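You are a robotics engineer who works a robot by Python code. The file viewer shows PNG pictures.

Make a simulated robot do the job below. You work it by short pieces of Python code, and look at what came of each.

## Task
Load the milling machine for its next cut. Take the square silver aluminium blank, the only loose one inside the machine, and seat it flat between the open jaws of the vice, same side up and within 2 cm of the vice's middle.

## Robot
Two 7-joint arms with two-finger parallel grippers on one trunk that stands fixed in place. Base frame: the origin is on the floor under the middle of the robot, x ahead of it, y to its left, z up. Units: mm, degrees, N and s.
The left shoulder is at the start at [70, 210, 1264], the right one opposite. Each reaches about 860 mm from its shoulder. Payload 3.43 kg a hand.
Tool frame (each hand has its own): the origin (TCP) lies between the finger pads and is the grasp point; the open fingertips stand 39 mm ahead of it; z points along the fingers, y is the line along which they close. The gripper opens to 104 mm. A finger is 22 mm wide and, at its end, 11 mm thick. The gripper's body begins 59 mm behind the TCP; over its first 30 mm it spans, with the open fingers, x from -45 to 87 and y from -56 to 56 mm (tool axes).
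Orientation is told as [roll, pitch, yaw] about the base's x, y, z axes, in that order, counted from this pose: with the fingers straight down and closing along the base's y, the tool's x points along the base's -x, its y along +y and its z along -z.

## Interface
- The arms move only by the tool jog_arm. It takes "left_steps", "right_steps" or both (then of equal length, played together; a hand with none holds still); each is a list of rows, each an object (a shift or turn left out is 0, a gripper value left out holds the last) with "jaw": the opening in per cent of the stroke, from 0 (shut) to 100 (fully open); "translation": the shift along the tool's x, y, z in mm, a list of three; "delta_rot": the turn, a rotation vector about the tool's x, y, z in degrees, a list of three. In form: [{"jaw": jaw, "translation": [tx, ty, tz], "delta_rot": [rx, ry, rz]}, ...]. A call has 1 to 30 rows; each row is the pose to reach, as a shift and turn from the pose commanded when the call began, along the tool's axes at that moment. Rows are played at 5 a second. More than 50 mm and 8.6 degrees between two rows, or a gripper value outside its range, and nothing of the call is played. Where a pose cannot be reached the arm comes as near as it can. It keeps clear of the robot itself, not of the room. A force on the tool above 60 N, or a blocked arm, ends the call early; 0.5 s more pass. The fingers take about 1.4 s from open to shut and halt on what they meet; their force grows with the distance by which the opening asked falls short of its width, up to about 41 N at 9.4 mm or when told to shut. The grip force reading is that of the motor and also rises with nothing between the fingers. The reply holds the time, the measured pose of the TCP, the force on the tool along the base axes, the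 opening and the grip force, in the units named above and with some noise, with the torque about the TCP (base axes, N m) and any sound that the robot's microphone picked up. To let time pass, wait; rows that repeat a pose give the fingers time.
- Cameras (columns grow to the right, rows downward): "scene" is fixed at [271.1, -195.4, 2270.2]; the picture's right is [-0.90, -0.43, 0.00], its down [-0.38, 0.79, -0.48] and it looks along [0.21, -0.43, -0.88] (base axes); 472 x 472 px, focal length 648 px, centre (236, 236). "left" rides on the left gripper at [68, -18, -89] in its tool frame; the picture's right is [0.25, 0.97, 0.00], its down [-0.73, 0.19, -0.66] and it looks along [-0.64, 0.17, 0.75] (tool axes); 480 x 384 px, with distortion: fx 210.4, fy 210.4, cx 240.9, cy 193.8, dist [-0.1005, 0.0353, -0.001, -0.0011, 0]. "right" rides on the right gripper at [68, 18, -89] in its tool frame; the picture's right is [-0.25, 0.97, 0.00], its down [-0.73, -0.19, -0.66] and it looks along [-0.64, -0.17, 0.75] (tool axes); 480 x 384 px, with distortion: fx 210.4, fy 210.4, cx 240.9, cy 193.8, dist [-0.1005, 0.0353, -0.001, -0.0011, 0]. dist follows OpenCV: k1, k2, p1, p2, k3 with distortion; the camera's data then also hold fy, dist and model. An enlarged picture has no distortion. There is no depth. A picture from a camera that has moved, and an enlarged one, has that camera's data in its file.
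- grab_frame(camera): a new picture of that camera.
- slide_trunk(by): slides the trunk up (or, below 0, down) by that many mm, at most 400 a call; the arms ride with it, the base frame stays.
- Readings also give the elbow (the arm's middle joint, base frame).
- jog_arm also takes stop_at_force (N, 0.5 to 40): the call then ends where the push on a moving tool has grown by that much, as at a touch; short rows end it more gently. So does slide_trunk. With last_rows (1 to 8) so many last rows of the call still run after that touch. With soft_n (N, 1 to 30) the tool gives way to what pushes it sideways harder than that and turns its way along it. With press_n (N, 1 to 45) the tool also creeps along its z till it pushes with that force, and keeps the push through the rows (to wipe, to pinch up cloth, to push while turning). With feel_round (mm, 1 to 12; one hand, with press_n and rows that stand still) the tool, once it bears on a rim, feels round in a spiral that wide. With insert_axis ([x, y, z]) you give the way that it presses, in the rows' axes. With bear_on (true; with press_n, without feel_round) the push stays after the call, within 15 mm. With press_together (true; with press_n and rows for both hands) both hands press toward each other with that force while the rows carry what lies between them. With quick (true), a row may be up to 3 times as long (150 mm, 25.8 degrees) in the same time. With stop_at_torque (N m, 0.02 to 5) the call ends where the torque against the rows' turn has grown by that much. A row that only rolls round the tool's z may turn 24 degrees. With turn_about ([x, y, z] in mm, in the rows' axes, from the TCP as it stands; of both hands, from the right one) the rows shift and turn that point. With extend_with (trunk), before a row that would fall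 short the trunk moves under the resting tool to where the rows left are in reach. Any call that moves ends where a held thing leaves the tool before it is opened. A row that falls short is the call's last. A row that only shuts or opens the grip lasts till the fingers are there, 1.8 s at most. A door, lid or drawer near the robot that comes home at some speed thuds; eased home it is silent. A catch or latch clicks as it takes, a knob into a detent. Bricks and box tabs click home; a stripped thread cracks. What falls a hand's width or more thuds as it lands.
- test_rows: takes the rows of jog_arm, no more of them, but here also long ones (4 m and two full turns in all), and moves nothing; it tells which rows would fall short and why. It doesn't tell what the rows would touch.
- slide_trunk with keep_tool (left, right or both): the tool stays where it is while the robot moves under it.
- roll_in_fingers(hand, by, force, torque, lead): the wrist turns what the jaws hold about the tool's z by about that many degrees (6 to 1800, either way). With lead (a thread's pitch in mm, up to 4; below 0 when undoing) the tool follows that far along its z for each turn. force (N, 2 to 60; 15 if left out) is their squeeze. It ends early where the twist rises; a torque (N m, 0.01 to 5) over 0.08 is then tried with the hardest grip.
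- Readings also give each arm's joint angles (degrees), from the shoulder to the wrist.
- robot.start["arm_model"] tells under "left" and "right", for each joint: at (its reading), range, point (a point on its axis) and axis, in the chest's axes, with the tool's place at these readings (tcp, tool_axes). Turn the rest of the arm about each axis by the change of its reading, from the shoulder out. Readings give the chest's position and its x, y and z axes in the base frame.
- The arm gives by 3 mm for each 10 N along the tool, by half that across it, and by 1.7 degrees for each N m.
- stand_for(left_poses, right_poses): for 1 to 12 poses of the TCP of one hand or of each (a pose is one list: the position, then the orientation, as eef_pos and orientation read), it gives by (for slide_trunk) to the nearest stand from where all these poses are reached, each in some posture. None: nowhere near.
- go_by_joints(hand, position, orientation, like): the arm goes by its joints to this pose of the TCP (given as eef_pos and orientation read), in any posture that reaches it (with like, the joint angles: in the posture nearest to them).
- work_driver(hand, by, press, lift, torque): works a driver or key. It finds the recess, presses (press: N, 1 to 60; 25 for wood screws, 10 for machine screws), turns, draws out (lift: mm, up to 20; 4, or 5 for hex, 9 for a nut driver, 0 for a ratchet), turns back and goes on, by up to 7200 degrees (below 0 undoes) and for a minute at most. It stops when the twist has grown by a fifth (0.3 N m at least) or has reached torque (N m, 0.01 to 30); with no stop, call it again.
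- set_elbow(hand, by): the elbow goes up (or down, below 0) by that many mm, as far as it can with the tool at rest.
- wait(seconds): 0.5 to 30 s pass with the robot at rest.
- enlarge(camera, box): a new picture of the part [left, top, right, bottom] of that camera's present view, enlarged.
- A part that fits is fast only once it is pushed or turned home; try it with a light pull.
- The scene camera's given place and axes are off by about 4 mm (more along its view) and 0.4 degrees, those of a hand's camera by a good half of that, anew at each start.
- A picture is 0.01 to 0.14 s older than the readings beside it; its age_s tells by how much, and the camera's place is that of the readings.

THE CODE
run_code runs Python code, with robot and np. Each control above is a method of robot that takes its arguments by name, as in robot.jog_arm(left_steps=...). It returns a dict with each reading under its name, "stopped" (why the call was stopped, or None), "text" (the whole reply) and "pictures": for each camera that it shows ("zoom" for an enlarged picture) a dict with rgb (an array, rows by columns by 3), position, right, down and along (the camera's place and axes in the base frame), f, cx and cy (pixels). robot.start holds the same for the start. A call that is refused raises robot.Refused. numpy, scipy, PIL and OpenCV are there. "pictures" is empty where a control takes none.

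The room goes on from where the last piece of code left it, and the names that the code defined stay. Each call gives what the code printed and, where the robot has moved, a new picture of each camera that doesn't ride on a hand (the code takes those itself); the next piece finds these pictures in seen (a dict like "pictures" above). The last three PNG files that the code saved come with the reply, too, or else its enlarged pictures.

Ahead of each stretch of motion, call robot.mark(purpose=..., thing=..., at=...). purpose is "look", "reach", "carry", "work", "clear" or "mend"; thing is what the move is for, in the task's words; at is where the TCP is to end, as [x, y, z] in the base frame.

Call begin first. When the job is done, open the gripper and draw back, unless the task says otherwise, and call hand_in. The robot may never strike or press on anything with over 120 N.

Request:
begin()

```text
The code runs in /workdir/runs/start0.
time_s: 0.0
left_eef_pos: [307.9, -34.0, 1557.4]
left_orientation: [-0.1, 0.0, 0.1]
left_force: [0.2, -1.1, -0.4]
left_moment: [0.0, 0.0, 0.0]
left_width: 104.3
left_grip_force: 0.0
left_joint angles: [168.8, -1.3, -125.7, 58.5, 20.0, 115.1, -107.9]
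left_elbow: [156.5, 176.0, 1606.7]
right_eef_pos: [307.0, -360.6, 1530.4]
right_orientation: [0.0, 0.1, 0.1]
right_force: [0.2, 1.0, 1.2]
right_moment: [0.0, 0.01, -0.01]
right_width: 104.1
right_grip_force: 0.1
right_joint angles: [168.5, -13.4, 127.4, 75.0, -44.4, 115.1, 86.7]
right_elbow: [158.6, -150.5, 1605.2]
trunk travel left (down, up): [-759.0, 181.0]
chest position: [2.9, -1.1, 1263.1]
chest axes: [[1.0, 0.0002, -0.0023], [-0.0002, 1.0, 0.0008], [0.0023, -0.0008, 1.0]]
at 0 s; pictures: scene
```

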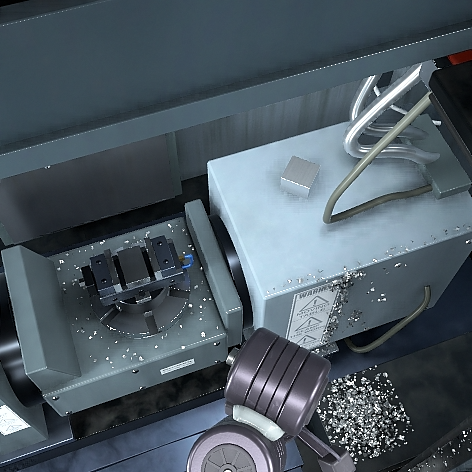

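```python
from PIL import Image
import cv2
print(robot.start.keys())
print(robot.start['arm_model'])
def save(p,name,s=1):
    im=Image.fromarray(np.asarray(p['rgb']).astype(np.uint8))
    if s!=1: im=im.resize((int(im.width*s),int(im.height*s)),Image.LANCZOS)
    im.save(name)
def info(p): return {k:v for k,v in p.items() if k!='rgb'}
S=robot.grab_frame(camera='scene')['pictures']['scene']; print(info(S))
L0=robot.grab_frame(camera='left')['pictures']['left']; print(info(L0))
R0=robot.grab_frame(camera='right')['pictures']['right']; print(info(R0))
save(S,'s.png',2); save(L0,'l.png',2); save(R0,'r.png',2)
```

```text
dict_keys(['stopped', 'text', 'time_s', 'left_eef_pos', 'left_orientation', 'left_force', 'left_moment', 'left_width', 'left_grip_force', 'left_joint angles', 'left_elbow', 'right_eef_pos', 'right_orientation', 'right_force', 'right_moment', 'right_width', 'right_grip_force', 'right_joint angles', 'right_elbow', 'trunk travel left (down, up)', 'chest position', 'chest axes', 'pictures', 'arm_model'])
{'left': {'at': [168.83, -1.26, -125.7, 58.5, 20.0, 115.11, -107.87], 'range': [[-66.0, 170.0], [-23.0, 147.0], [-147.0, 147.0], [2.0, 144.0], [-84.0, 84.0], [-115.0, 115.0], [-172.0, 172.0]], 'point': [[67.1, 139.9, 0.3], [67.1, 210.6, 0.2], [87.5, 208.3, 104.8], [152.4, 178.4, 344.8], [278.9, 33.8, 462.1], [299.9, -31.4, 494.5], [300.1, -31.5, 439.5]], 'axis': [[0.0, -1.0, 0.0008], [-0.9815, 0.0002, 0.1914], [-0.1914, 0.0212, -0.9813], [0.7995, 0.5833, -0.1433], [0.1343, -0.4062, -0.9039], [0.9515, 0.3075, 0.0032], [-0.0042, 0.0026, 1.0]], 'slides': [False, False, False, False, False, False, False], 'tcp': [300.7, -31.9, 295.1], 'tool_axes': [[-1.0, -0.0008, -0.0042], [-0.0008, 1.0, -0.0026], [0.0042, -0.0026, -1.0]]}, 'right': {'at': [168.46, -13.38, 127.42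, 74.95, -44.43, 115.11, 86.65], 'range': [[-66.0, 170.0], [-23.0, 147.0], [-147.0, 147.0], [2.0, 144.0], [-84.0, 84.0], [-115.0, 115.0], [-172.0, 172.0]], 'point': [[67.1, -137.8, 0.5], [67.1, -208.5, 0.6], [87.7, -183.7, 102.1], [154.6, -149.4, 341.0], [302.6, -289.6, 436.7], [298.5, -358.0, 468.9], [298.7, -358.1, 413.9]], 'axis': [[0.0, -1.0, 0.0008], [0.9802, -0.0002, -0.1978], [0.1925, 0.2322, 0.9534], [0.7507, 0.5909, -0.2954], [0.0218, 0.4248, 0.905], [0.9983, -0.0582, 0.0033], [0.0032, -0.0012, -1.0]], 'slides': [False, False, False, False, False, False, False], 'tcp': [299.2, -358.2, 269.4], 'tool_axes': [[-1.0, -0.0002, -0.0032], [-0.0002, 1.0, -0.0012], [0.0032, -0.0012, -1.0]]}}
{'position': array([ 271.1, -195.4, 2270.2]), 'right': array([-0.9032, -0.4292,  0.    ]), 'down': array([-0.3763,  0.7918, -0.4811]), 'along': array([ 0.2065, -0.4346, -0.8766]), 'f': 648.4, 'cx': 236.0, 'cy': 236.0, 'age_s': 0.02}
{'position': array([ 240.2,  -52.5, 1647.2]), 'right': array([-0.254 ,  0.9672, -0.002 ]), 'down': array([0.7301, 0.1932, 0.6555]), 'along': array([ 0.6344,  0.165 , -0.7552]), 'f': 210.4, 'cx': 240.9, 'cy': 193.8, 'fy': 210.4, 'dist': array([-0.1005,  0.0353, -0.001 , -0.0011,  0.    ]), 'model': 'radial', 'age_s': 0.035}
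{'position': array([ 238.9, -343.3, 1619.5]), 'right': array([0.2532, 0.9674, 0.    ]), 'down': array([ 0.73  , -0.1911,  0.6562]), 'along': array([ 0.6349, -0.1662, -0.7546]), 'f': 210.4, 'cx': 240.9, 'cy': 193.8, 'fy': 210.4, 'dist': array([-0.1005,  0.0353, -0.001 , -0.0011,  0.    ]), 'model': 'radial', 'age_s': 0.031}
at 0 s; pictures: s.png, l.png, r.png
```

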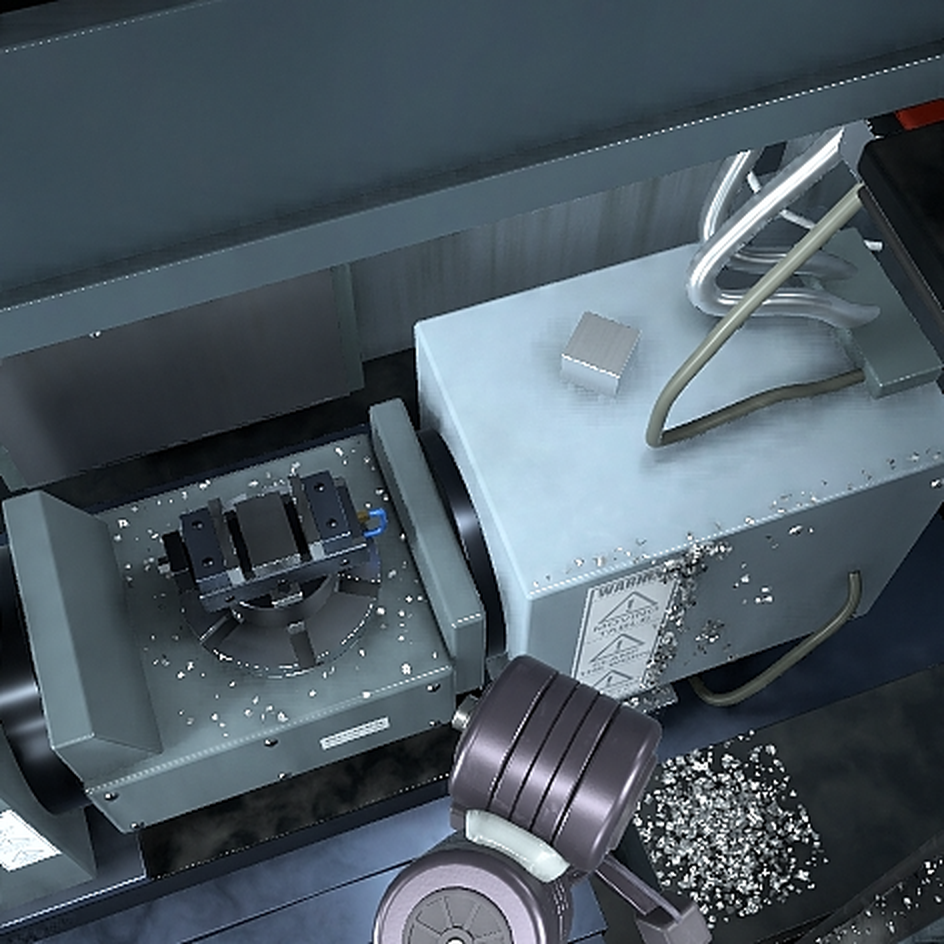

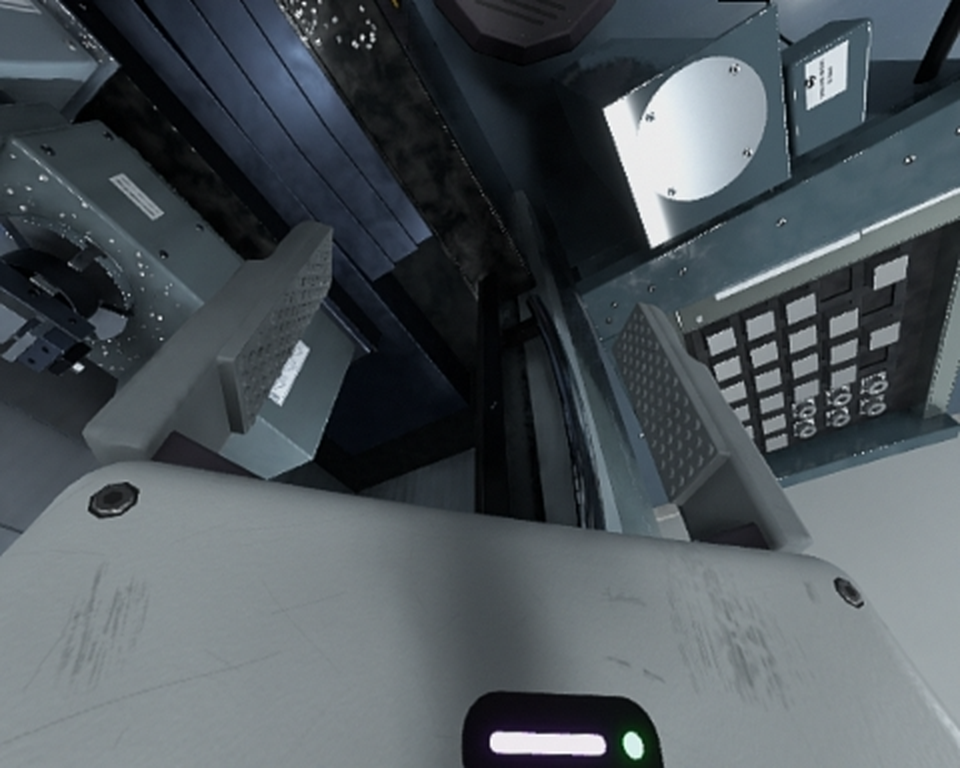

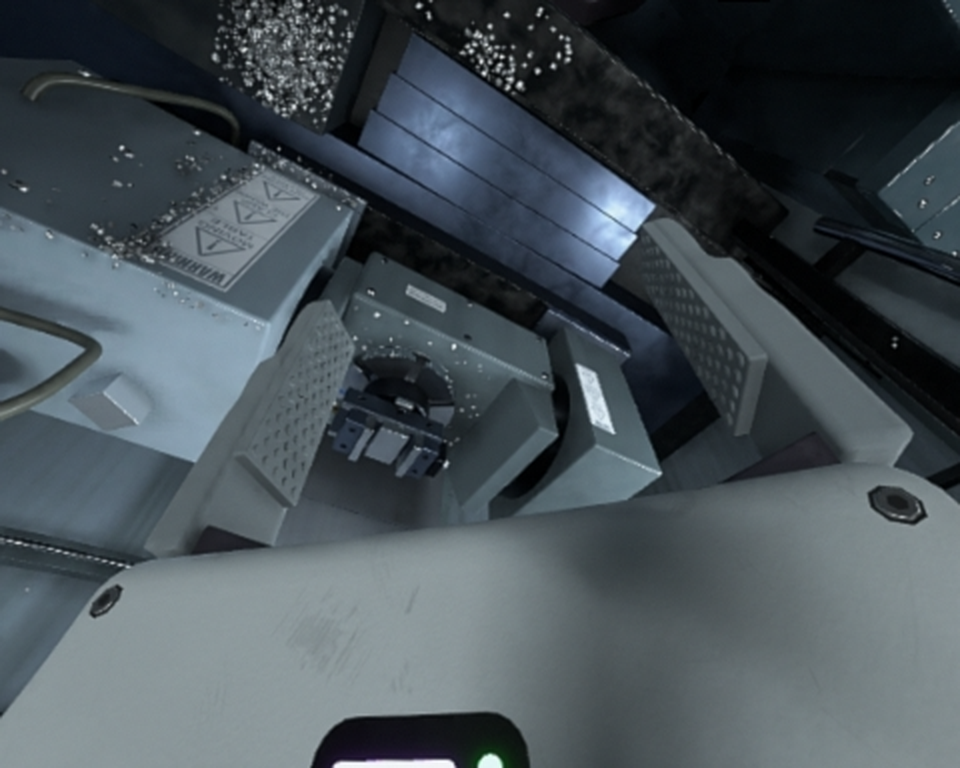

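```python
def enl(cam,box,name=None):
    p=robot.enlarge(camera=cam,box=box)['pictures']['zoom']
    if name: save(p,name)
    return p
Sb=enl('scene',[260,138,340,218],'sb.png'); print(info(Sb),Sb['rgb'].shape)
Sv=enl('scene',[75,215,205,345],'sv.png'); print(info(Sv))
Rb=enl('right',[15,165,95,235],'rb.png'); print(info(Rb),Rb['rgb'].shape)
```

```text
{'position': array([ 271.1, -195.4, 2270.2]), 'right': array([-0.9032, -0.4292,  0.    ]), 'down': array([-0.3763,  0.7918, -0.4811]), 'along': array([ 0.2065, -0.4346, -0.8766]), 'f': 3825.6, 'cx': -141.6, 'cy': 578.2, 'age_s': 0.02} (472, 472, 3)
{'position': array([ 271.1, -195.4, 2270.2]), 'right': array([-0.9032, -0.4292,  0.    ]), 'down': array([-0.3763,  0.7918, -0.4811]), 'along': array([ 0.2065, -0.4346, -0.8766]), 'f': 2354.2, 'cx': 584.6, 'cy': 76.2, 'age_s': 0.02}
{'position': array([ 238.9, -343.3, 1619.5]), 'right': array([0.2532, 0.9674, 0.    ]), 'down': array([ 0.73  , -0.1911,  0.6562]), 'along': array([ 0.6349, -0.1662, -0.7546]), 'f': 1073.9, 'cx': 1246.9, 'cy': 156.2, 'age_s': 0.031} (384, 480, 3)
at 0 s; pictures: sb.png, sv.png, rb.png
```

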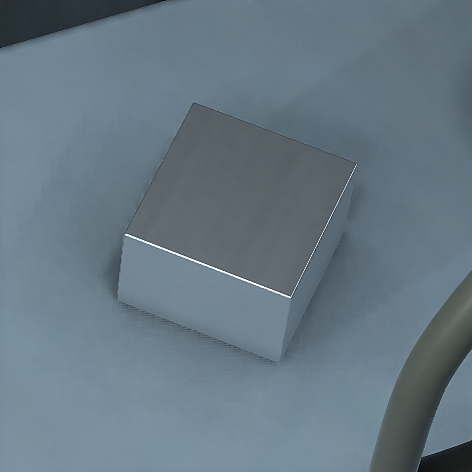

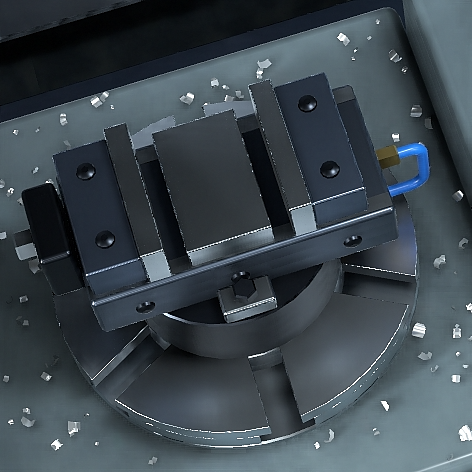

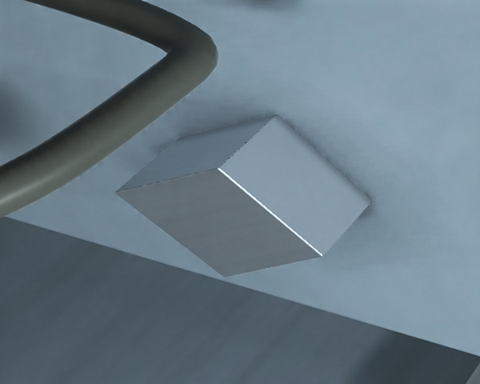

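```python
Rv=enl('right',[158,180,238,244]); print(info(Rv)); save(Rv,'rv.png',2)
Lv=enl('left',[0,125,80,205]); print(info(Lv)); save(Lv,'lv.png',2)
Sv2=enl('scene',[95,225,180,310]); print(info(Sv2)); save(Sv2,'sv2.png',2)
```

```text
{'position': array([ 238.9, -343.3, 1619.5]), 'right': array([0.2532, 0.9674, 0.    ]), 'down': array([ 0.73  , -0.1911,  0.6562]), 'along': array([ 0.6349, -0.1662, -0.7546]), 'f': 1236.8, 'cx': 496.7, 'cy': 82.2, 'age_s': 0.031}
{'position': array([ 240.2,  -52.5, 1647.2]), 'right': array([-0.254 ,  0.9672, -0.002 ]), 'down': array([0.7301, 0.1932, 0.6555]), 'along': array([ 0.6344,  0.165 , -0.7552]), 'f': 941.4, 'cx': 1164.7, 'cy': 328.4, 'age_s': 0.035}
{'position': array([ 271.1, -195.4, 2270.2]), 'right': array([-0.9032, -0.4292,  0.    ]), 'down': array([-0.3763,  0.7918, -0.4811]), 'along': array([ 0.2065, -0.4346, -0.8766]), 'f': 3600.6, 'cx': 783.0, 'cy': 61.1, 'age_s': 0.02}
at 0 s; pictures: rv.png, lv.png, sv2.png
```

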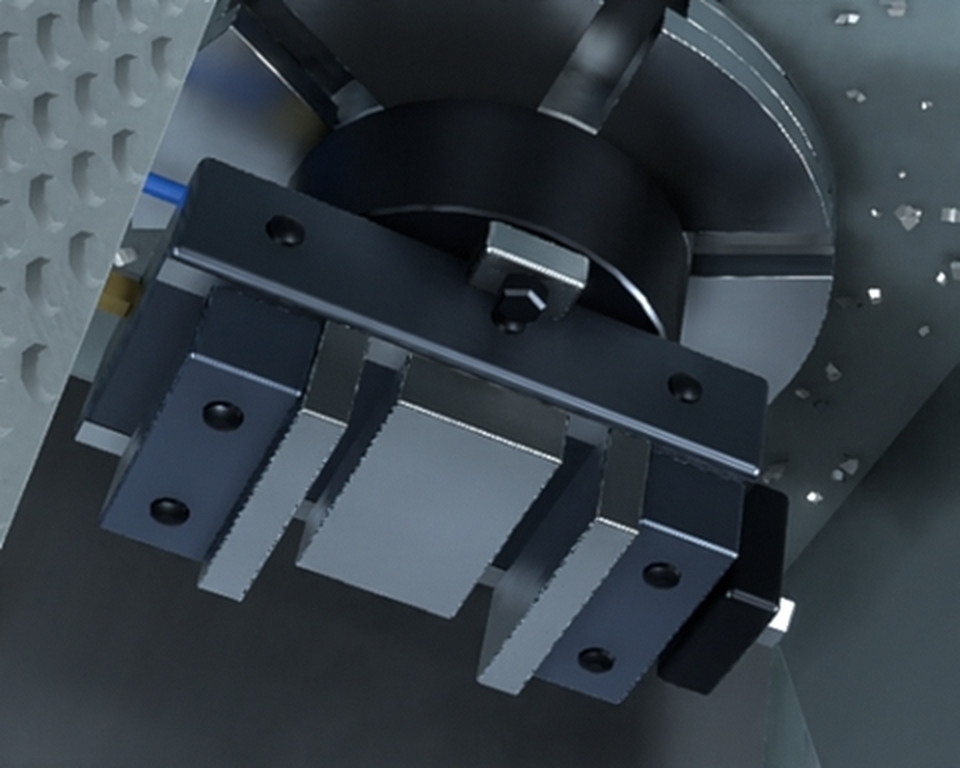

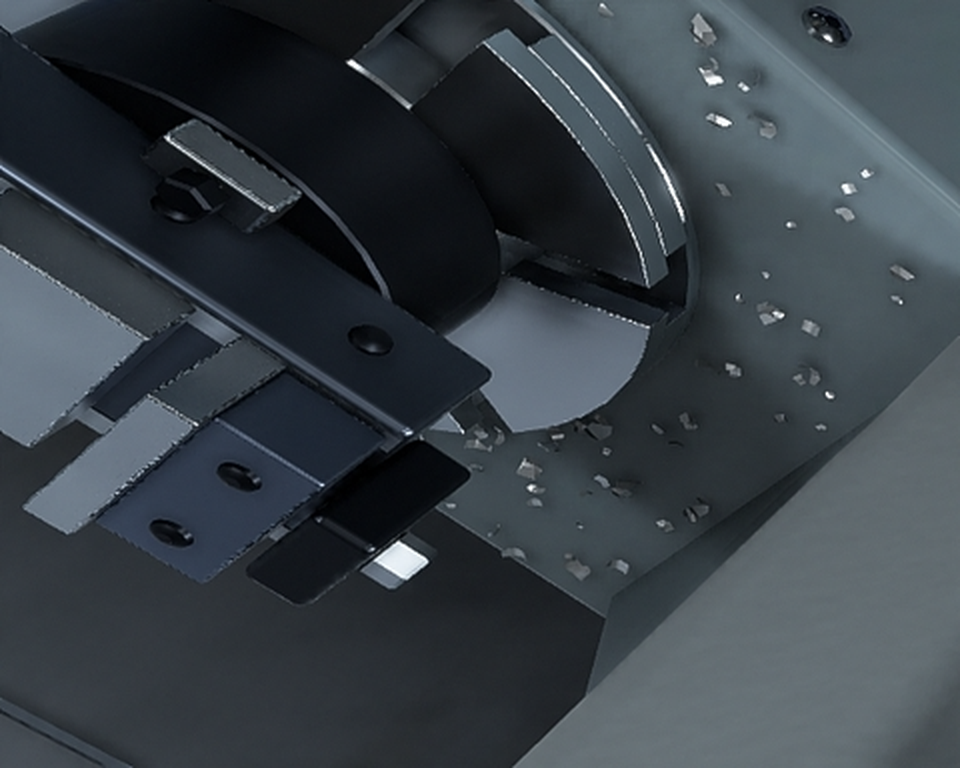

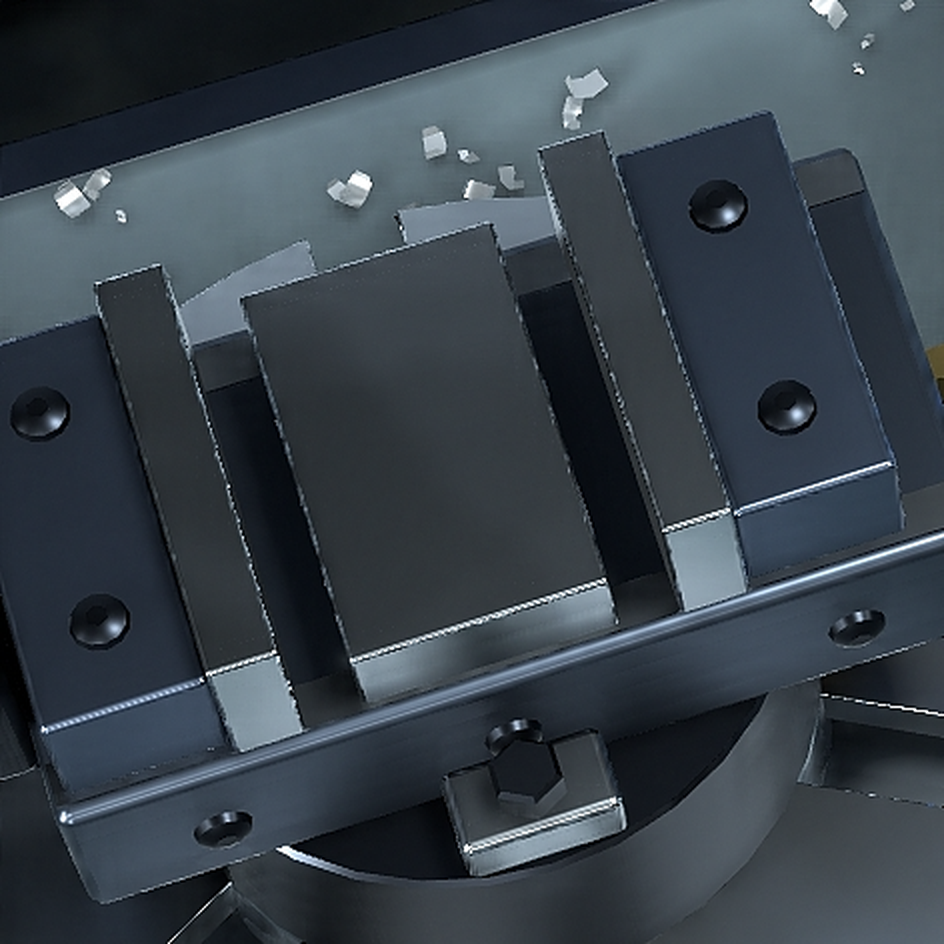

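```python
np.set_printoptions(precision=1,suppress=True)
def ray(p,u,v,s=1):
    u=(u+0.5)/s-0.5 if s!=1 else u; v=(v+0.5)/s-0.5 if s!=1 else v
    if 'dist' in p and p['dist'] is not None:
        K=np.array([[p['f'],0,p['cx']],[0,p.get('fy',p['f']),p['cy']],[0,0,1]])
        x,y=cv2.undistortPoints(np.array([[[u,v]]],float),K,np.array(p['dist'],float))[0,0]
    else:
        x=(u-p['cx'])/p['f']; y=(v-p['cy'])/p['f']
    d=np.array(p['along'])+x*np.array(p['right'])+y*np.array(p['down'])
    return np.array(p['position'],float),d/np.linalg.norm(d)
def tri(*rays):
    A=np.zeros((3,3));b=np.zeros(3)
    for o,d in rays:
        M=np.eye(3)-np.outer(d,d);A+=M;b+=M@o
    X=np.linalg.solve(A,b)
    return X,[float(np.round(np.linalg.norm(np.cross(X-o,d)),1)) for o,d in rays]
def atz(r,z):
    o,d=r; return o+d*(z-o[2])/d[2]
def proj(p,X,s=1):
    X=np.asarray(X,float)-p['position']
    x,y,z=X@p['right'],X@p['down'],X@p['along']
    x/=z;y/=z
    if 'dist' in p:
        k1,k2,p1,p2,k3=p['dist'];r2=x*x+y*y
        f=1+k1*r2+k2*r2**2+k3*r2**3
        x,y=x*f+2*p1*x*y+p2*(r2+2*x*x),y*f+p1*(r2+2*y*y)+2*p2*x*y
    return np.array([(p['cx']+p['f']*x+.5)*s-.5,(p['cy']+p['f']*y+.5)*s-.5])
bl={'top near-right':((291,297),(219,168)),'top near-left':((125,235),(323,256)),'top far-left':((194,102),(226,277)),'top far-right':((357,163),(116,192)),
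'bot near-right':((279,362),(277,114)),'bot near-left':((118,299),(371,204))}
B={}
for k,(a,b) in bl.items():
    B[k],e=tri(ray(Sb,*a),ray(Rb,*b)); print(k,B[k],e)
ks=list(B)
for i in range(4):
    d=B[ks[(i+1)%4]]-B[ks[i]]; print(np.linalg.norm(d),np.degrees(np.arctan2(d[1],d[0])))
vc={'seat BL':((242,298),(453,617)),'seat BR':((492,224),(298,565)),'seat FR':((606,580),(401,403)),'seat FL':((352,661),(560,461)),
'Lj Bout':((95,284),(517,695)),'Lj Bin':((162,266),(477,682)),'Lj Fin':((275,654),(598,519)),'Lj Fout':((207,675),(639,532)),
'Rj Bin':((539,150),(241,600)),'Rj Bout':((604,131),(198,586)),'Rj Fout':((730,511),(301,410)),'Rj Fin':((663,531),(346,425))}
V={}
for k,(a,b) in vc.items():
    V[k],e=tri(ray(Sv2,*a,2),ray(Rv,*b,2)); print(k,V[k],e)
lv={'seat FL':(148,340),'seat BL':(29,446),'Lj Fin':(151,395),'Lj Fout':(197,424),'Lj Bout':(69,534),'Lj Bin':(23,508)}
for k,c in lv.items():
    a,b=vc[k]; print(k,*tri(ray(Sv2,*a,2),ray(Rv,*b,2),ray(Lv,*c,2)),*tri(ray(Rv,*b,2),ray(Lv,*c,2)))
```

```text
top near-right [ 422.2 -832.1 1283.9] [4.2, 4.2]
top near-left [ 477.2 -832.1 1283.6] [4.6, 4.6]
top far-left [ 477.9 -887.9 1282.9] [4.4, 4.4]
top far-right [ 422.5 -887.3 1283.5] [4.2, 4.2]
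bot near-right [ 421.7 -830.4 1249.3] [4.4, 4.4]
bot near-left [ 476.6 -829.9 1250.8] [4.5, 4.5]
54.96483330672005 0.05110675154662948
55.80302878085548 -89.31222334492034
55.3557315812301 179.40181548865687
55.16947047039689 90.29526907621748
seat BL [ 705.  -605.4 1205.3] [6.8, 6.8]
seat BR [ 672.7 -634.  1208.2] [6.7, 6.7]
seat FR [ 624.3 -585.  1207.2] [6.4, 6.4]
seat FL [ 655.9 -556.4 1204.2] [7.0, 7.0]
Lj Bout [ 722.2 -591.8 1220.3] [7.0, 7.0]
Lj Bin [ 713.4 -599.2 1221.3] [7.1, 7.1]
Lj Fin [ 662.2 -546.9 1219.7] [6.9, 6.9]
Lj Fout [ 670.9 -539.7 1218.1] [6.9, 6.9]
Rj Bin [ 667.1 -643.7 1222.1] [6.7, 6.7]
Rj Bout [ 658.7 -651.1 1222.9] [6.7, 6.7]
Rj Fout [ 606.6 -598.9 1222.7] [6.7, 6.7]
Rj Fin [ 615.3 -591.8 1221.1] [6.8, 6.8]
seat FL [ 653.3 -555.9 1206.6] [7.9, 6.2, 2.2] [ 659.2 -566.  1199.3] [0.7, 0.7]
seat BL [ 702.6 -605.2 1206.9] [7.9, 5.9, 2.6] [ 708.3 -615.3 1200.3] [1.0, 1.0]
Lj Fin [ 659.8 -546.7 1221.4] [7.9, 6.0, 2.5] [ 665.2 -556.1 1214.9] [1.2, 1.2]
Lj Fout [ 667.8 -539.3 1220.8] [8.1, 5.9, 2.7] [ 672.5 -548.  1215.1] [1.0, 1.0]
Lj Bout [ 720.  -591.8 1221.5] [8.0, 6.1, 2.6] [ 726.4 -602.  1214.9] [1.2, 1.2]
Lj Bin [ 711.6 -599.2 1222.1] [7.9, 6.4, 2.2] [ 719.3 -610.6 1214.4] [1.1, 1.1]
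at 0 s; pictures: none, as the robot has not moved
```

```python
Sa=enl('scene',[272,30,472,230]); save(Sa,'a.png',2)
Ra=enl('right',[0,0,240,300]); save(Ra,'b.png',2); print(info(Ra))
Rc=enl('right',[240,0,480,240]); save(Rc,'c.png',2); print(info(Rc))
```

```text
{'position': array([ 238.9, -343.3, 1619.5]), 'right': array([0.3, 1. , 0. ]), 'down': array([ 0.7, -0.2,  0.7]), 'along': array([ 0.6, -0.2, -0.8]), 'f': 251.2, 'cx': 310.7, 'cy': 247.8, 'age_s': 0.031}
{'position': array([ 238.9, -343.3, 1619.5]), 'right': array([0.3, 1. , 0. ]), 'down': array([ 0.7, -0.2,  0.7]), 'along': array([ 0.6, -0.2, -0.8]), 'f': 312.6, 'cx': 93.2, 'cy': 309.3, 'age_s': 0.031}
at 0 s; pictures: a.png, b.png, c.png
```

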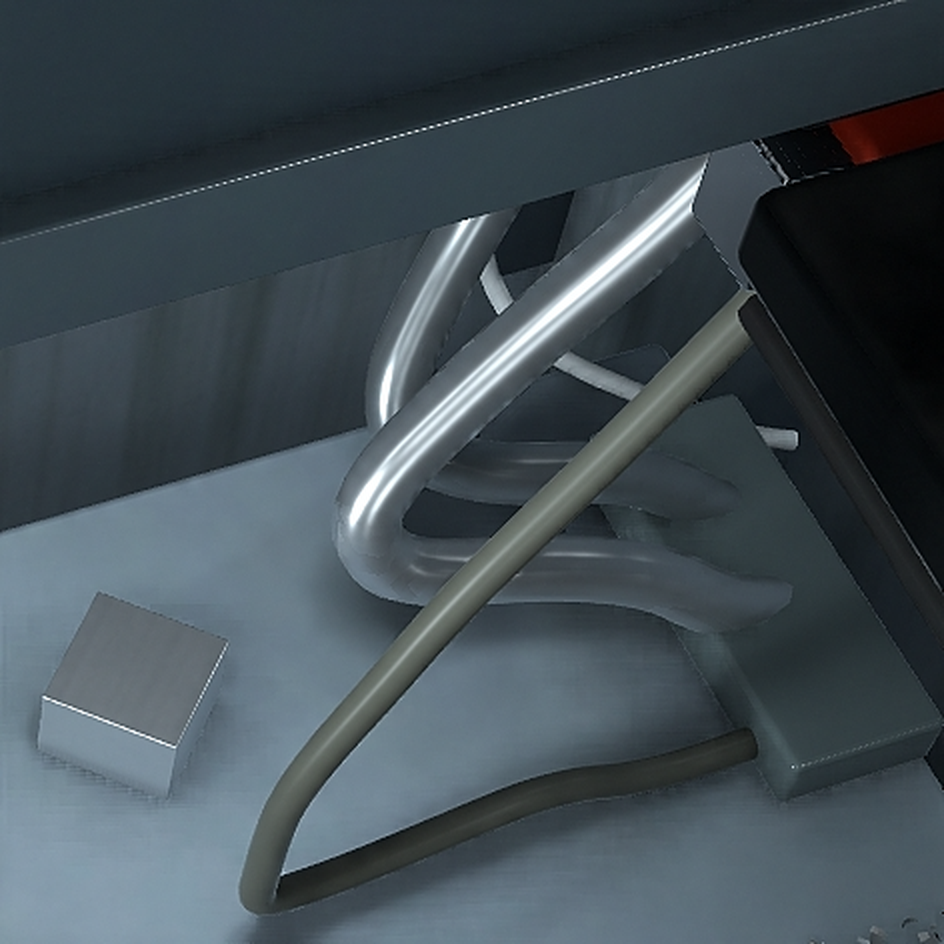

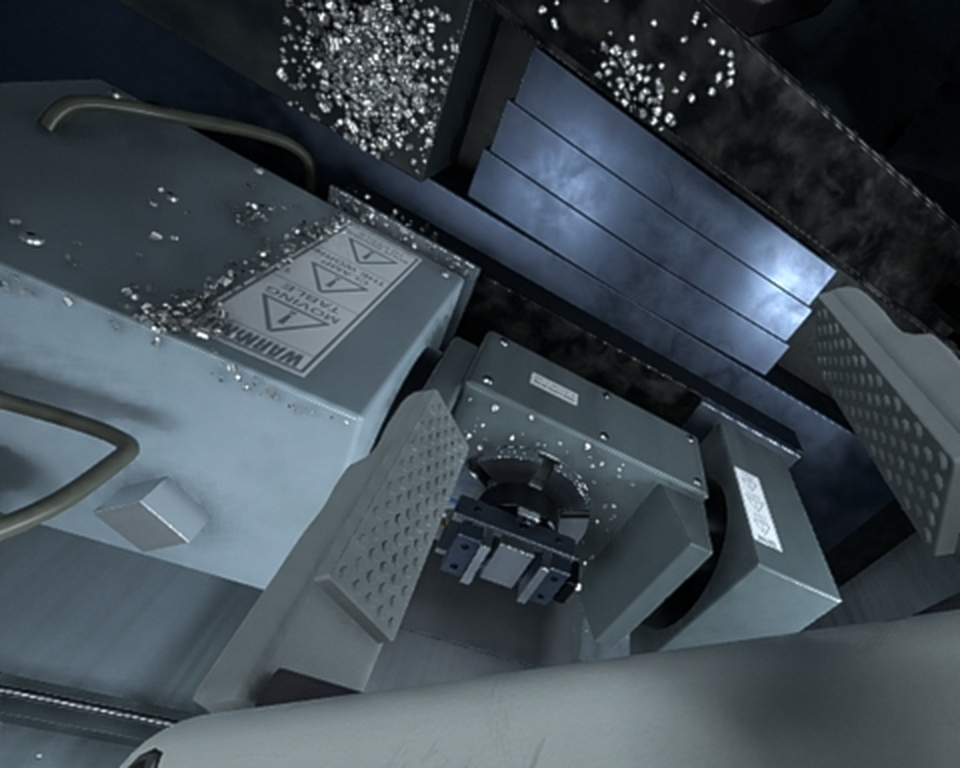

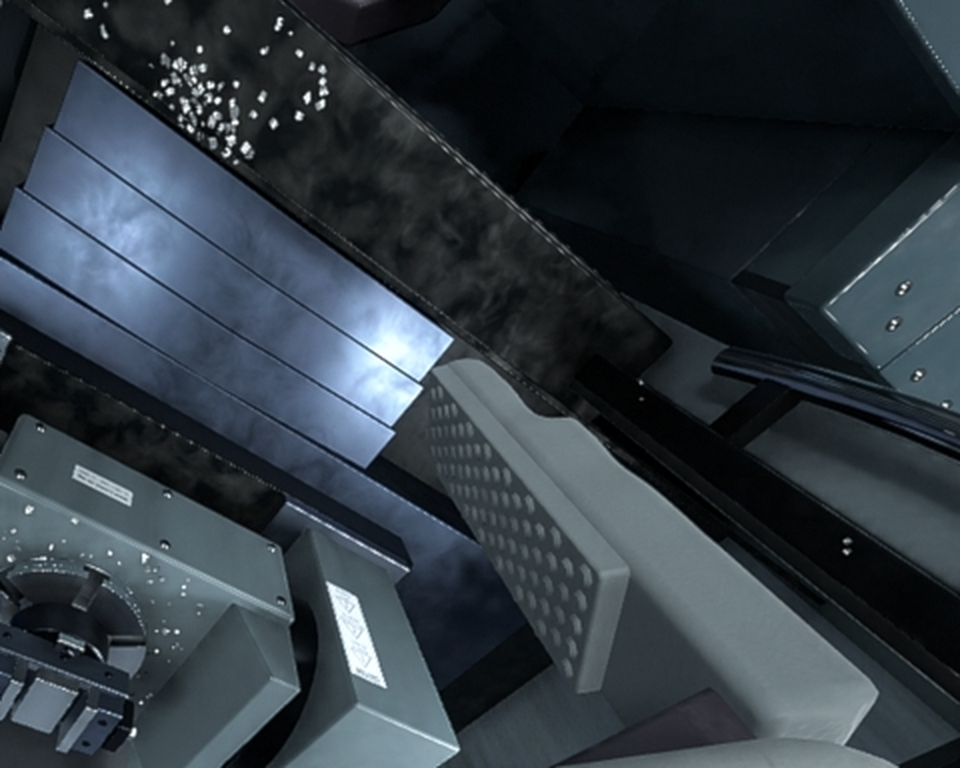

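```python
from scipy.spatial.transform import Rotation as Rot
from scipy.optimize import least_squares
cs=np.array([(755,742),(680,765),(600,783),(540,795),(450,840),(380,865),(300,890),(262,895),(262,860),(285,800),(330,745),(400,665),(500,555),(600,450),(700,350),(745,305)],float)
dense=np.concatenate([np.linspace(cs[i],cs[i+1],10,endpoint=False) for i in range(len(cs)-1)])
def sgn(r1,r2):
    n=np.cross(r1[1],r2[1]);n/=np.linalg.norm(n);return (r2[0]-r1[0])@n
off=sgn(ray(Sb,291,297),ray(Rb,219,168));print(off)
for q,rng in [((0,402),(0,70)),((50,412),(0,70)),((100,428),(0,70)),((128,445),(65,80)),((110,467),(72,150)),((60,498),(72,150)),((0,530),(72,150))]:
    r2=ray(Ra,*q,2)
    es=[abs(sgn(ray(Sa,*d,2),r2)-off) for d in dense[rng[0]:rng[1]]]
    i=int(np.argmin(es));d=dense[rng[0]+i];print(q,d,round(es[i],1),tri(ray(Sa,*d,2),r2)[0])
print('housing near-left',tri(ray(S,527,595,2),ray(Ra,360,420,2)))
for n,q in dict(farleft=(416,325),nearright=(944,455),silver=(700,300)).items(): print(n,atz(ray(S,*q,2),1250))
print('table FL',tri(ray(S,88,793,2),ray(Ra,708,497,2)))
print('left cheek',tri(ray(S,92,735,2),ray(Ra,697,560,2)),tri(ray(S,53,748,2),ray(Ra,712,548,2)))
print('waycover corner',tri(ray(R0,655,205,2),ray(L0,432,237,2)))
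print('handle bottom',tri(ray(R0,818,227,2),ray(L0,530,298,2)))
print('pendant corner',tri(ray(R0,880,193,2),ray(L0,582,293,2)))
M=robot.start['arm_model']['right']
ch=np.array(robot.start['chest position']);CA=np.array(robot.start['chest axes']).T
def fk(q,dz=0,M=M,full=False):
    R=np.eye(3);t=np.zeros(3);pts=[]
    for i in range(7):
        a=np.array(M['axis'][i]);a=a/np.linalg.norm(a);p=np.array(M['point'][i])
        pts.append(R@p+t)
        Ri=Rot.from_rotvec(a*np.radians(q[i]-M['at'][i])).as_matrix()
        t=t+R@(p-Ri@p);R=R@Ri
    P=CA@(R@np.array(M['tcp'])+t)+ch+[0,0,dz]
    T=CA@R@np.array(M['tool_axes']).T
    if full: return P,T,[CA@p+ch+[0,0,dz] for p in pts]
    return P,T
print(fk(M['at'],full=True))
R_0=np.diag([-1.,1,-1])
def ori2R(o): return Rot.from_euler('xyz',o,degrees=True).as_matrix()@R_0
def R2ori(R): return Rot.from_matrix(R@R_0.T).as_euler('xyz',degrees=True)
for tilt in (0,20,30,35,40,45,50,55,60):
    for flip in (0,1):
        o1=[0,-tilt,-90] if not flip else [0,tilt,90]
        o2=[0,-tilt,-46] if not flip else [0,tilt,134]
        z1=ori2R(o1)[:,2];z2=ori2R(o2)[:,2]
        p1=np.array([450,-862,1278])-25*z1;p2=np.array([666,-600,1232])-25*z2
        r=robot.stand_for(right_poses=[list(p1)+o1,list(p2)+o2])
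        print(tilt,flip,r.get('by'),r['text'][:150])
```

```text
8.319357653225131
(0, 402) [459.  835.5] 0.9 [ 310.7 -833.  1295.2]
(50, 412) [394. 860.] 0.4 [ 329.3 -818.8 1285.8]
(100, 428) [316. 885.] 0.4 [ 351.7 -798.1 1283.1]
(128, 445) [262. 895.] 0.3 [ 367.8 -781.5 1290.1]
(110, 467) [262. 860.] 0.6 [ 371.1 -780.6 1314.3]
(60, 498) [285. 800.] 0.2 [ 368.2 -783.4 1353.1]
(0, 530) [316.5 761.5] 0.1 [ 359.5 -775.1 1395.6]
housing near-left (array([ 414.8, -619.9, 1245. ]), [6.0, 6.0])
farleft [ 629.4 -823.5 1250. ]
nearright [ 134.1 -900.5 1250. ]
silver [ 394.3 -967.8 1250. ]
table FL (array([ 733.4, -337.1, 1068.4]), [7.0, 7.0])
left cheek (array([ 702.4, -364.1, 1211.1]), [7.3, 7.3]) (array([ 750.5, -346.5, 1152.7]), [5.5, 5.5])
waycover corner (array([586. , -72.4, 763.9]), [8.8, 8.8])
handle bottom (array([585.7, 124.8, 967.9]), [5.2, 5.2])
pendant corner (array([557.2, 217.1, 956. ]), [5.9, 5.9])
(array([ 302.8, -359.5, 1531.5]), array([[-1., -0.,  0.],
       [-0.,  1., -0.],
       [-0., -0., -1.]]), [array([  70. , -138.9, 1263.3]), array([  70. , -209.6, 1263.4]), array([  90.9, -184.9, 1364.9]), array([ 158.3, -150.7, 1603.6]), array([ 306.6, -291. , 1698.9]), array([ 302.6, -359.4, 1731. ]), array([ 302.6, -359.5, 1676. ])])
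0 0 None by: None
0 1 None by: None
20 0 None by: None
20 1 None by: None
30 0 None by: None
30 1 None by: None
35 0 None by: None
35 1 None by: None
40 0 None by: None
40 1 None by: None
45 0 None by: None
45 1 None by: None
50 0 100.0 by: 100.0
50 1 100.0 by: 100.0
55 0 100.0 by: 100.0
55 1 100.0 by: 100.0
60 0 100.0 by: 100.0
60 1 100.0 by: 100.0
at 0 s; pictures: scene
```

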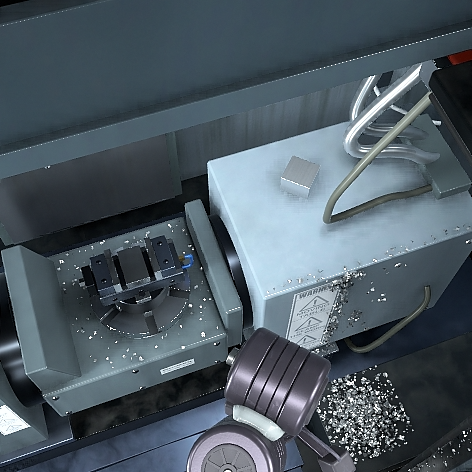

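```python
st=robot.start
def pose(r): return np.array(r['right_eef_pos'],float),ori2R(r['right_orientation'])
P0,T0=pose(st)
F1=enl('right',[300,95,400,225]); save(F1,'f1.png',2)
F2=enl('right',[100,140,200,265]); save(F2,'f2.png',2)
lo,hi=np.array(M['range']).T
def ik(P,T,q0,dz=0,w=0.02):
    def f(q):
        p,t=fk(q,dz); return np.r_[p-P,300*Rot.from_matrix(t@T.T).as_rotvec(),w*(q-q0)]
    s=least_squares(f,np.clip(q0,lo+.1,hi-.1),bounds=(lo,hi)); return s.x,np.linalg.norm(s.fun[:6])
from scipy.spatial.transform import Slerp
for dz in (0,50,100,150):
  for tilt in (50,55,60):
    T1=ori2R([0,tilt,90]);T2=ori2R([0,tilt,134])
    p1=np.array([450,-862,1278])-35*T1[:,2];p2=np.array([666,-600,1232])-35*T2[:,2]
    q=np.array(M['at'])
    for (Pa,Ta,Pb,Tb) in ((P0,T0,p1,T1),(p1,T1,p2,T2)):
        sl=Slerp([0,1],Rot.from_matrix([Ta,Tb]));em=0
        for s in np.linspace(0,1,12)[1:]:
            q,e=ik(Pa+(Pb-Pa)*s,sl(s).as_matrix(),q,dz);em=max(em,e)
        print(dz,tilt,q,round(e,1),round(em,1),fk(q,dz,full=True)[2][3])
```

```text
0 50 [129.5  32.5 123.2  44.3  -4.5  41.8  37.5] 0.0 0.0 [ 301.4 -421.5 1432.4]
0 50 [133.5   7.5 137.2  76.4   9.4  12.5  27.4] 0.0 0.0 [ 338.8 -276.4 1487.8]
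0 55 [129.   29.2 122.2  51.6  -6.7  33.4  38.7] 0.0 0.0 [ 311.5 -405.  1438.1]
0 55 [132.9   5.3 136.4  81.2   7.7   4.1  28.7] 0.0 0.0 [ 342.7 -263.1 1486.6]
0 60 [127.7  26.6 121.5  57.2  -8.9  25.9  40.5] 0.0 0.0 [ 321.8 -391.4 1438.2]
0 60 [131.6   3.2 135.6  85.2   5.8  -4.   30.8] 0.0 0.0 [ 348.7 -250.3 1481.8]
50 50 [129.   34.5 135.2  49.2 -18.   33.5  28.4] 0.0 0.0 [ 301.8 -428.2 1473.3]
50 50 [132.5  12.  147.   79.4  -0.3   6.4  22. ] 0.0 0.0 [ 341.  -299.3 1526.8]
50 55 [128.8  32.1 134.5  55.1 -19.5  25.6  30.7] 0.0 0.0 [ 309.  -416.7 1477.9]
50 55 [132.   10.5 147.   83.5  -2.3  -1.9  23.5] 0.0 0.0 [ 344.4 -290.5 1526. ]
50 60 [127.6  30.1 133.8  59.8 -20.9  18.5  33.6] 0.0 0.0 [ 317.7 -406.4 1477.5]
50 60 [130.9   9.1 147.   86.9  -4.6  -9.9  25.7] 0.0 0.0 [ 349.7 -282.1 1522.2]
100 50 [123.9  33.7 131.6  53.9 -10.2  28.4  38.1] 0.0 31.9 [ 316.  -425.5 1504.5]
100 50 [126.2  10.8 144.4  80.6   3.    0.6  26.9] 0.0 0.0 [ 363.4 -293.6 1547.6]
100 55 [122.8  31.4 131.2  58.7 -12.7  21.3  40. ] 0.0 32.3 [ 325.8 -413.9 1504.4]
100 55 [125.1   9.  144.   84.3   0.8  -7.4  29.1] 0.0 0.0 [ 368.9 -282.5 1543.4]
100 60 [121.   29.4 131.1  62.5 -15.3  15.   42.5] 0.0 32.6 [ 336.  -403.8 1499.8]
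100 60 [123.3   7.  143.4  87.3  -1.6 -14.9  32.4] 0.0 0.0 [ 376.2 -270.9 1535.3]
150 50 [119.1  34.9 134.6  55.4 -10.5  23.6  40.7] 0.0 68.3 [ 324.1 -430.5 1530.5]
150 50 [120.7  11.8 146.1  80.5   2.   -4.3  28.9] 0.0 0.0 [ 378.9 -298.5 1567.6]
150 55 [117.5  32.6 134.1  59.6 -13.   17.1  43.2] 0.0 69.2 [ 334.7 -419.2 1527.6]
150 55 [119.2   9.7 145.3  83.7  -0.3 -12.   31.9] 0.0 0.0 [ 385.4 -286.2 1560.8]
150 60 [114.   29.5 130.7  63.  -12.4  11.9  49.4] 0.0 66.3 [ 350.2 -404.3 1516.4]
150 60 [115.4   5.5 141.   86.2  -0.6 -19.   38.9] 0.0 0.0 [ 397.8 -262.8 1543. ]
at 0 s; pictures: f1.png, f2.png
```

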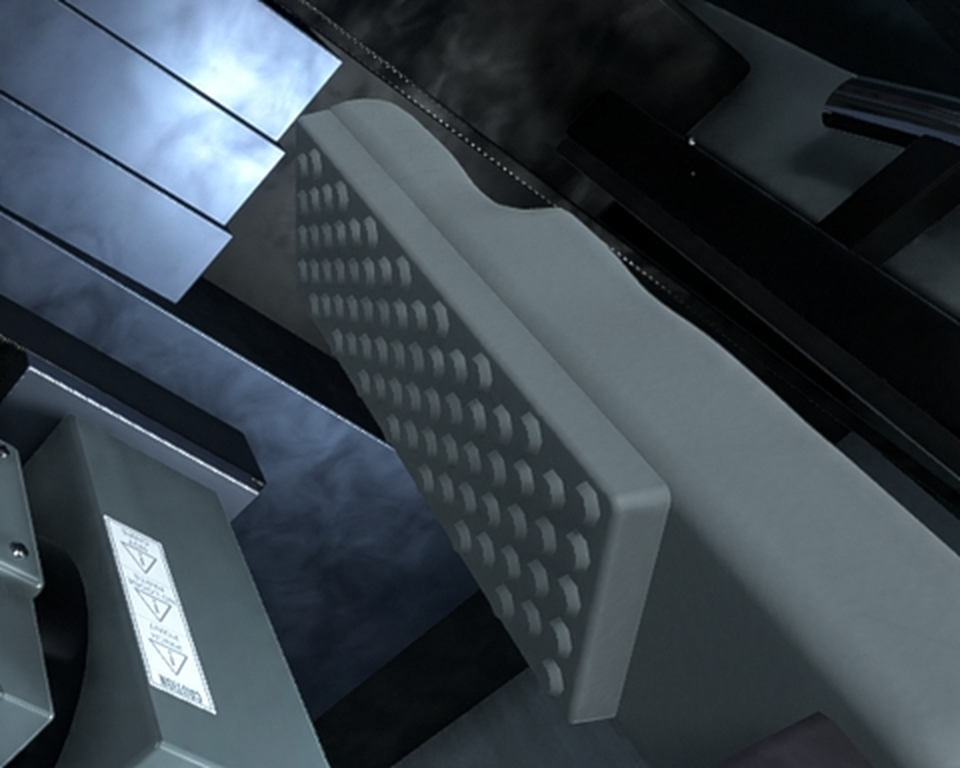

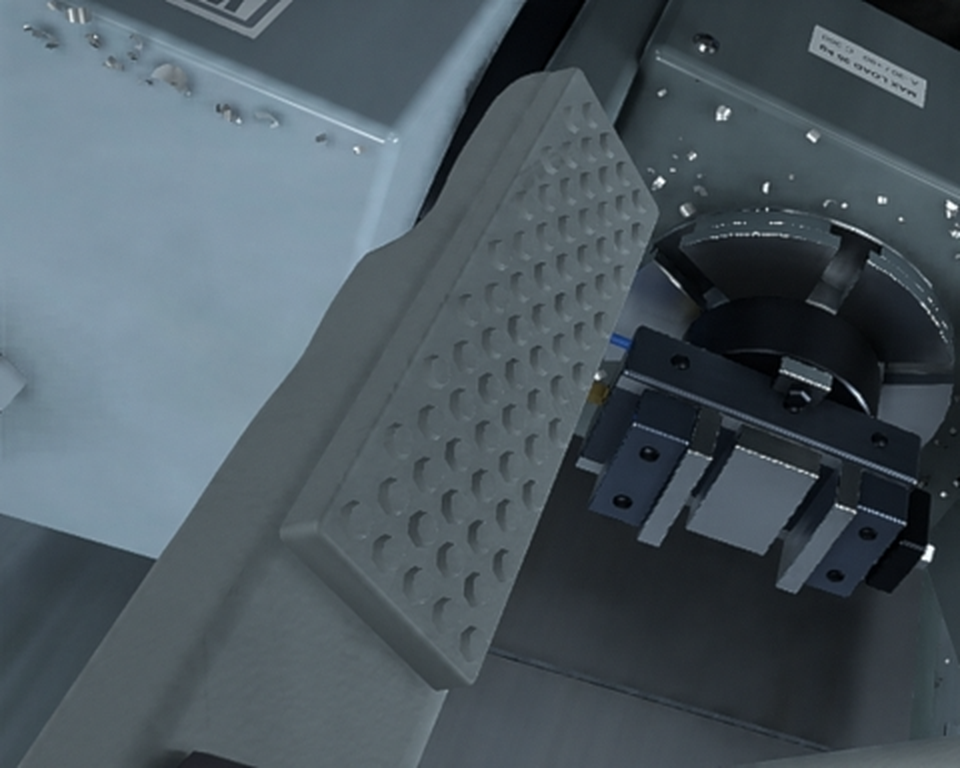

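```python
def intool(p,u,v,y,P,T,s=2):
    o,d=ray(p,u,v,s);o=T.T@(o-P);d=T.T@d
    return o+d*(y-o[1])/d[1]
for q in [(299,118),(298,287),(570,722),(612,503),(400,455)]: print(intool(F1,*q,52,P0,T0))
for q in [(581,68),(659,212),(472,685),(322,535),(570,440)]: print(intool(F2,*q,-52,P0,T0))
def rows_from(Pc,Tc,poses,jaws=None):
    out=[]
    for i,(P,T) in enumerate(poses):
        r={'translation':[float(x) for x in Tc.T@(P-Pc)],'delta_rot':[float(x) for x in Rot.from_matrix(Tc.T@T).as_rotvec(degrees=True)]}
        if jaws is not None and jaws[i] is not None: r['jaw']=float(jaws[i])
        out.append(r)
    return out
def ease(n): 
    s=np.linspace(0,1,n+1)[1:]; return 0.5*s+0.5*(3*s**2-2*s**3)
for tilt in (45,50,55):
    T1=ori2R([0,tilt,90]);T2=ori2R([0,tilt,134])
    p1=np.array([450,-862,1278])-35*T1[:,2];p2=np.array([666,-600,1232])-35*T2[:,2]
    poses=[(p1+[20,50,70],T1),(p1,T1),(p1+[10,0,50],T1),(p2+[0,0,90],T2),(p2,T2)]
    print(tilt,p1,robot.test_rows(right_steps=rows_from(P0,T0,poses))['text'])
```

```text
[14.7 52.  33.3]
[-5.3 52.  34.2]
[ -5.7  52.  -32.3]
[ 14.3  52.  -31.8]
[-6.  52.   1.6]
[ 12.3 -52.   39.7]
[ -8.5 -52.   38.9]
[ -8.2 -52.  -30. ]
[ 12.3 -52.  -30. ]
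[ -8.5 -52.   -1.1]
45 [ 450.  -837.3 1302.7] right hand would fall short: row 3 (row 3: the arm is stretched; short by 15.0 mm and 0.0 degrees; another posture of the arm reaches the last pose; with extend_with the robot looks for a place from which the rows are in reach)
50 [ 450.  -835.2 1300.5] every row is in reach
55 [ 450.  -833.3 1298.1] every row is in reach
at 0 s; pictures: scene
```

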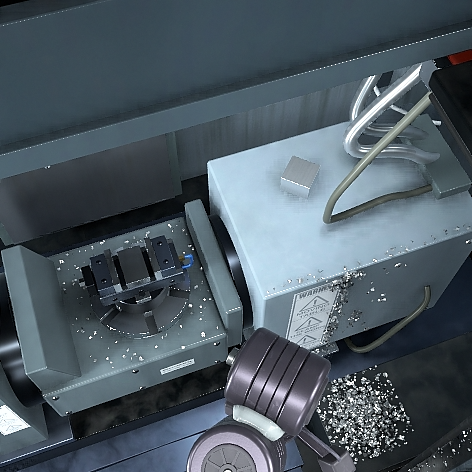

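```python
TILT=55
T1=ori2R([0,TILT,90])
def bez(pts,s):
    pts=[np.array(p,float) for p in pts]
    while len(pts)>1: pts=[(1-s)*a+s*b for a,b in zip(pts[:-1],pts[1:])]
    return pts[0]
pre=np.array([462,-795,1348.])
sl=Slerp([0,1],Rot.from_matrix([T0,T1]))
ss=ease(20)
poses=[(bez([P0,[400,-470,1500],[490,-660,1440],pre],s),sl(min(1,s/0.9)).as_matrix()) for s in ss]
rows=rows_from(P0,T0,poses,[100-22*min(1,s/0.6) for s in ss])
t=robot.test_rows(right_steps=rows)['text'];print(t)
if 'every row' in t:
    robot.mark(purpose='reach',thing='square silver aluminium blank',at=[float(x) for x in pre])
    r=robot.jog_arm(right_steps=rows);print(r['text'])
    Pc,Tc=pre.copy(),T1.copy()
    g=robot.grab_frame(camera='right');R1=g['pictures']['right'];save(R1,'r1.png',2);P1m,T1m=pose(r)
```

```text
every row is in reach
time_s: 4.5
left_eef_pos: [307.5, -35.6, 1557.2]
left_orientation: [0.0, 0.1, 0.1]
left_force: [0.2, -0.1, 0.8]
left_moment: [-0.02, 0.04, -0.06]
left_width: 104.3
left_grip_force: 0.1
left_joint angles: [169.0, -0.9, -125.7, 58.9, 20.1, 115.1, -107.8]
left_elbow: [152.6, 178.0, 1608.0]
right_eef_pos: [462.5, -796.5, 1349.1]
right_orientation: [0.0, 54.9, 89.9]
right_force: [0.0, -0.2, -0.3]
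right_moment: [0.0, 0.02, 0.02]
right_width: 79.9
right_grip_force: 0.0
right_joint angles: [132.9, 21.8, 117.2, 55.8, -2.8, 37.6, 41.6]
right_elbow: [313.7, -364.3, 1471.9]
right joints allow a turn about the tool's z of: [160.0, -290.0]
trunk travel left (down, up): [-759.0, 181.0]
chest position: [3.2, -3.6, 1264.1]
chest axes: [[1.0, 0.0, -0.0031], [0.0, 1.0, 0.0024], [0.0031, -0.0024, 1.0]]
at 5 s; pictures: scene, r1.png
```

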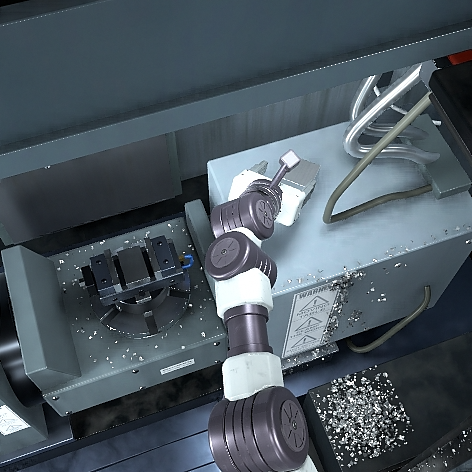

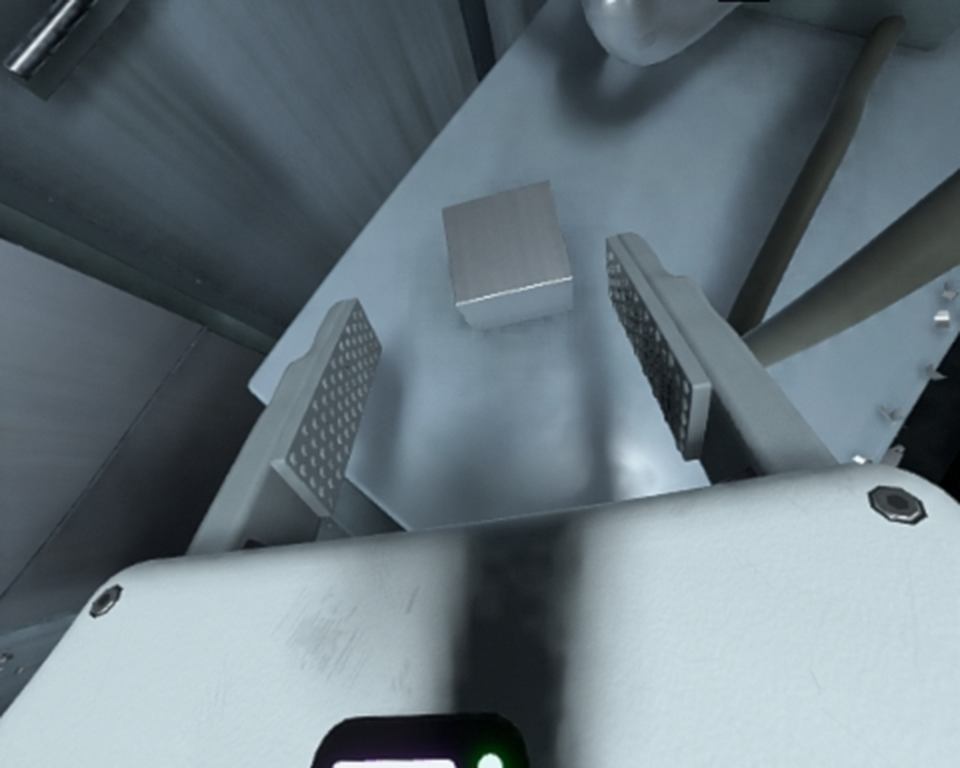

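```python
Rb1=enl('right',[200,85,310,173]);save(Rb1,'rb1.png',2);print(info(Rb1))
F3=enl('right',[280,105,380,240]); save(F3,'f1.png',2)
F4=enl('right',[115,140,215,268]); save(F4,'f2.png',2)
```

```text
{'position': array([ 445.4, -762.4, 1455.4]), 'right': array([-1. ,  0.1, -0.2]), 'down': array([ 0.2,  1. , -0.2]), 'along': array([ 0.2, -0.3, -1. ]), 'f': 880.1, 'cx': 177.8, 'cy': 471.0, 'age_s': 0.026}
at 5 s; pictures: rb1.png, f1.png, f2.png
```

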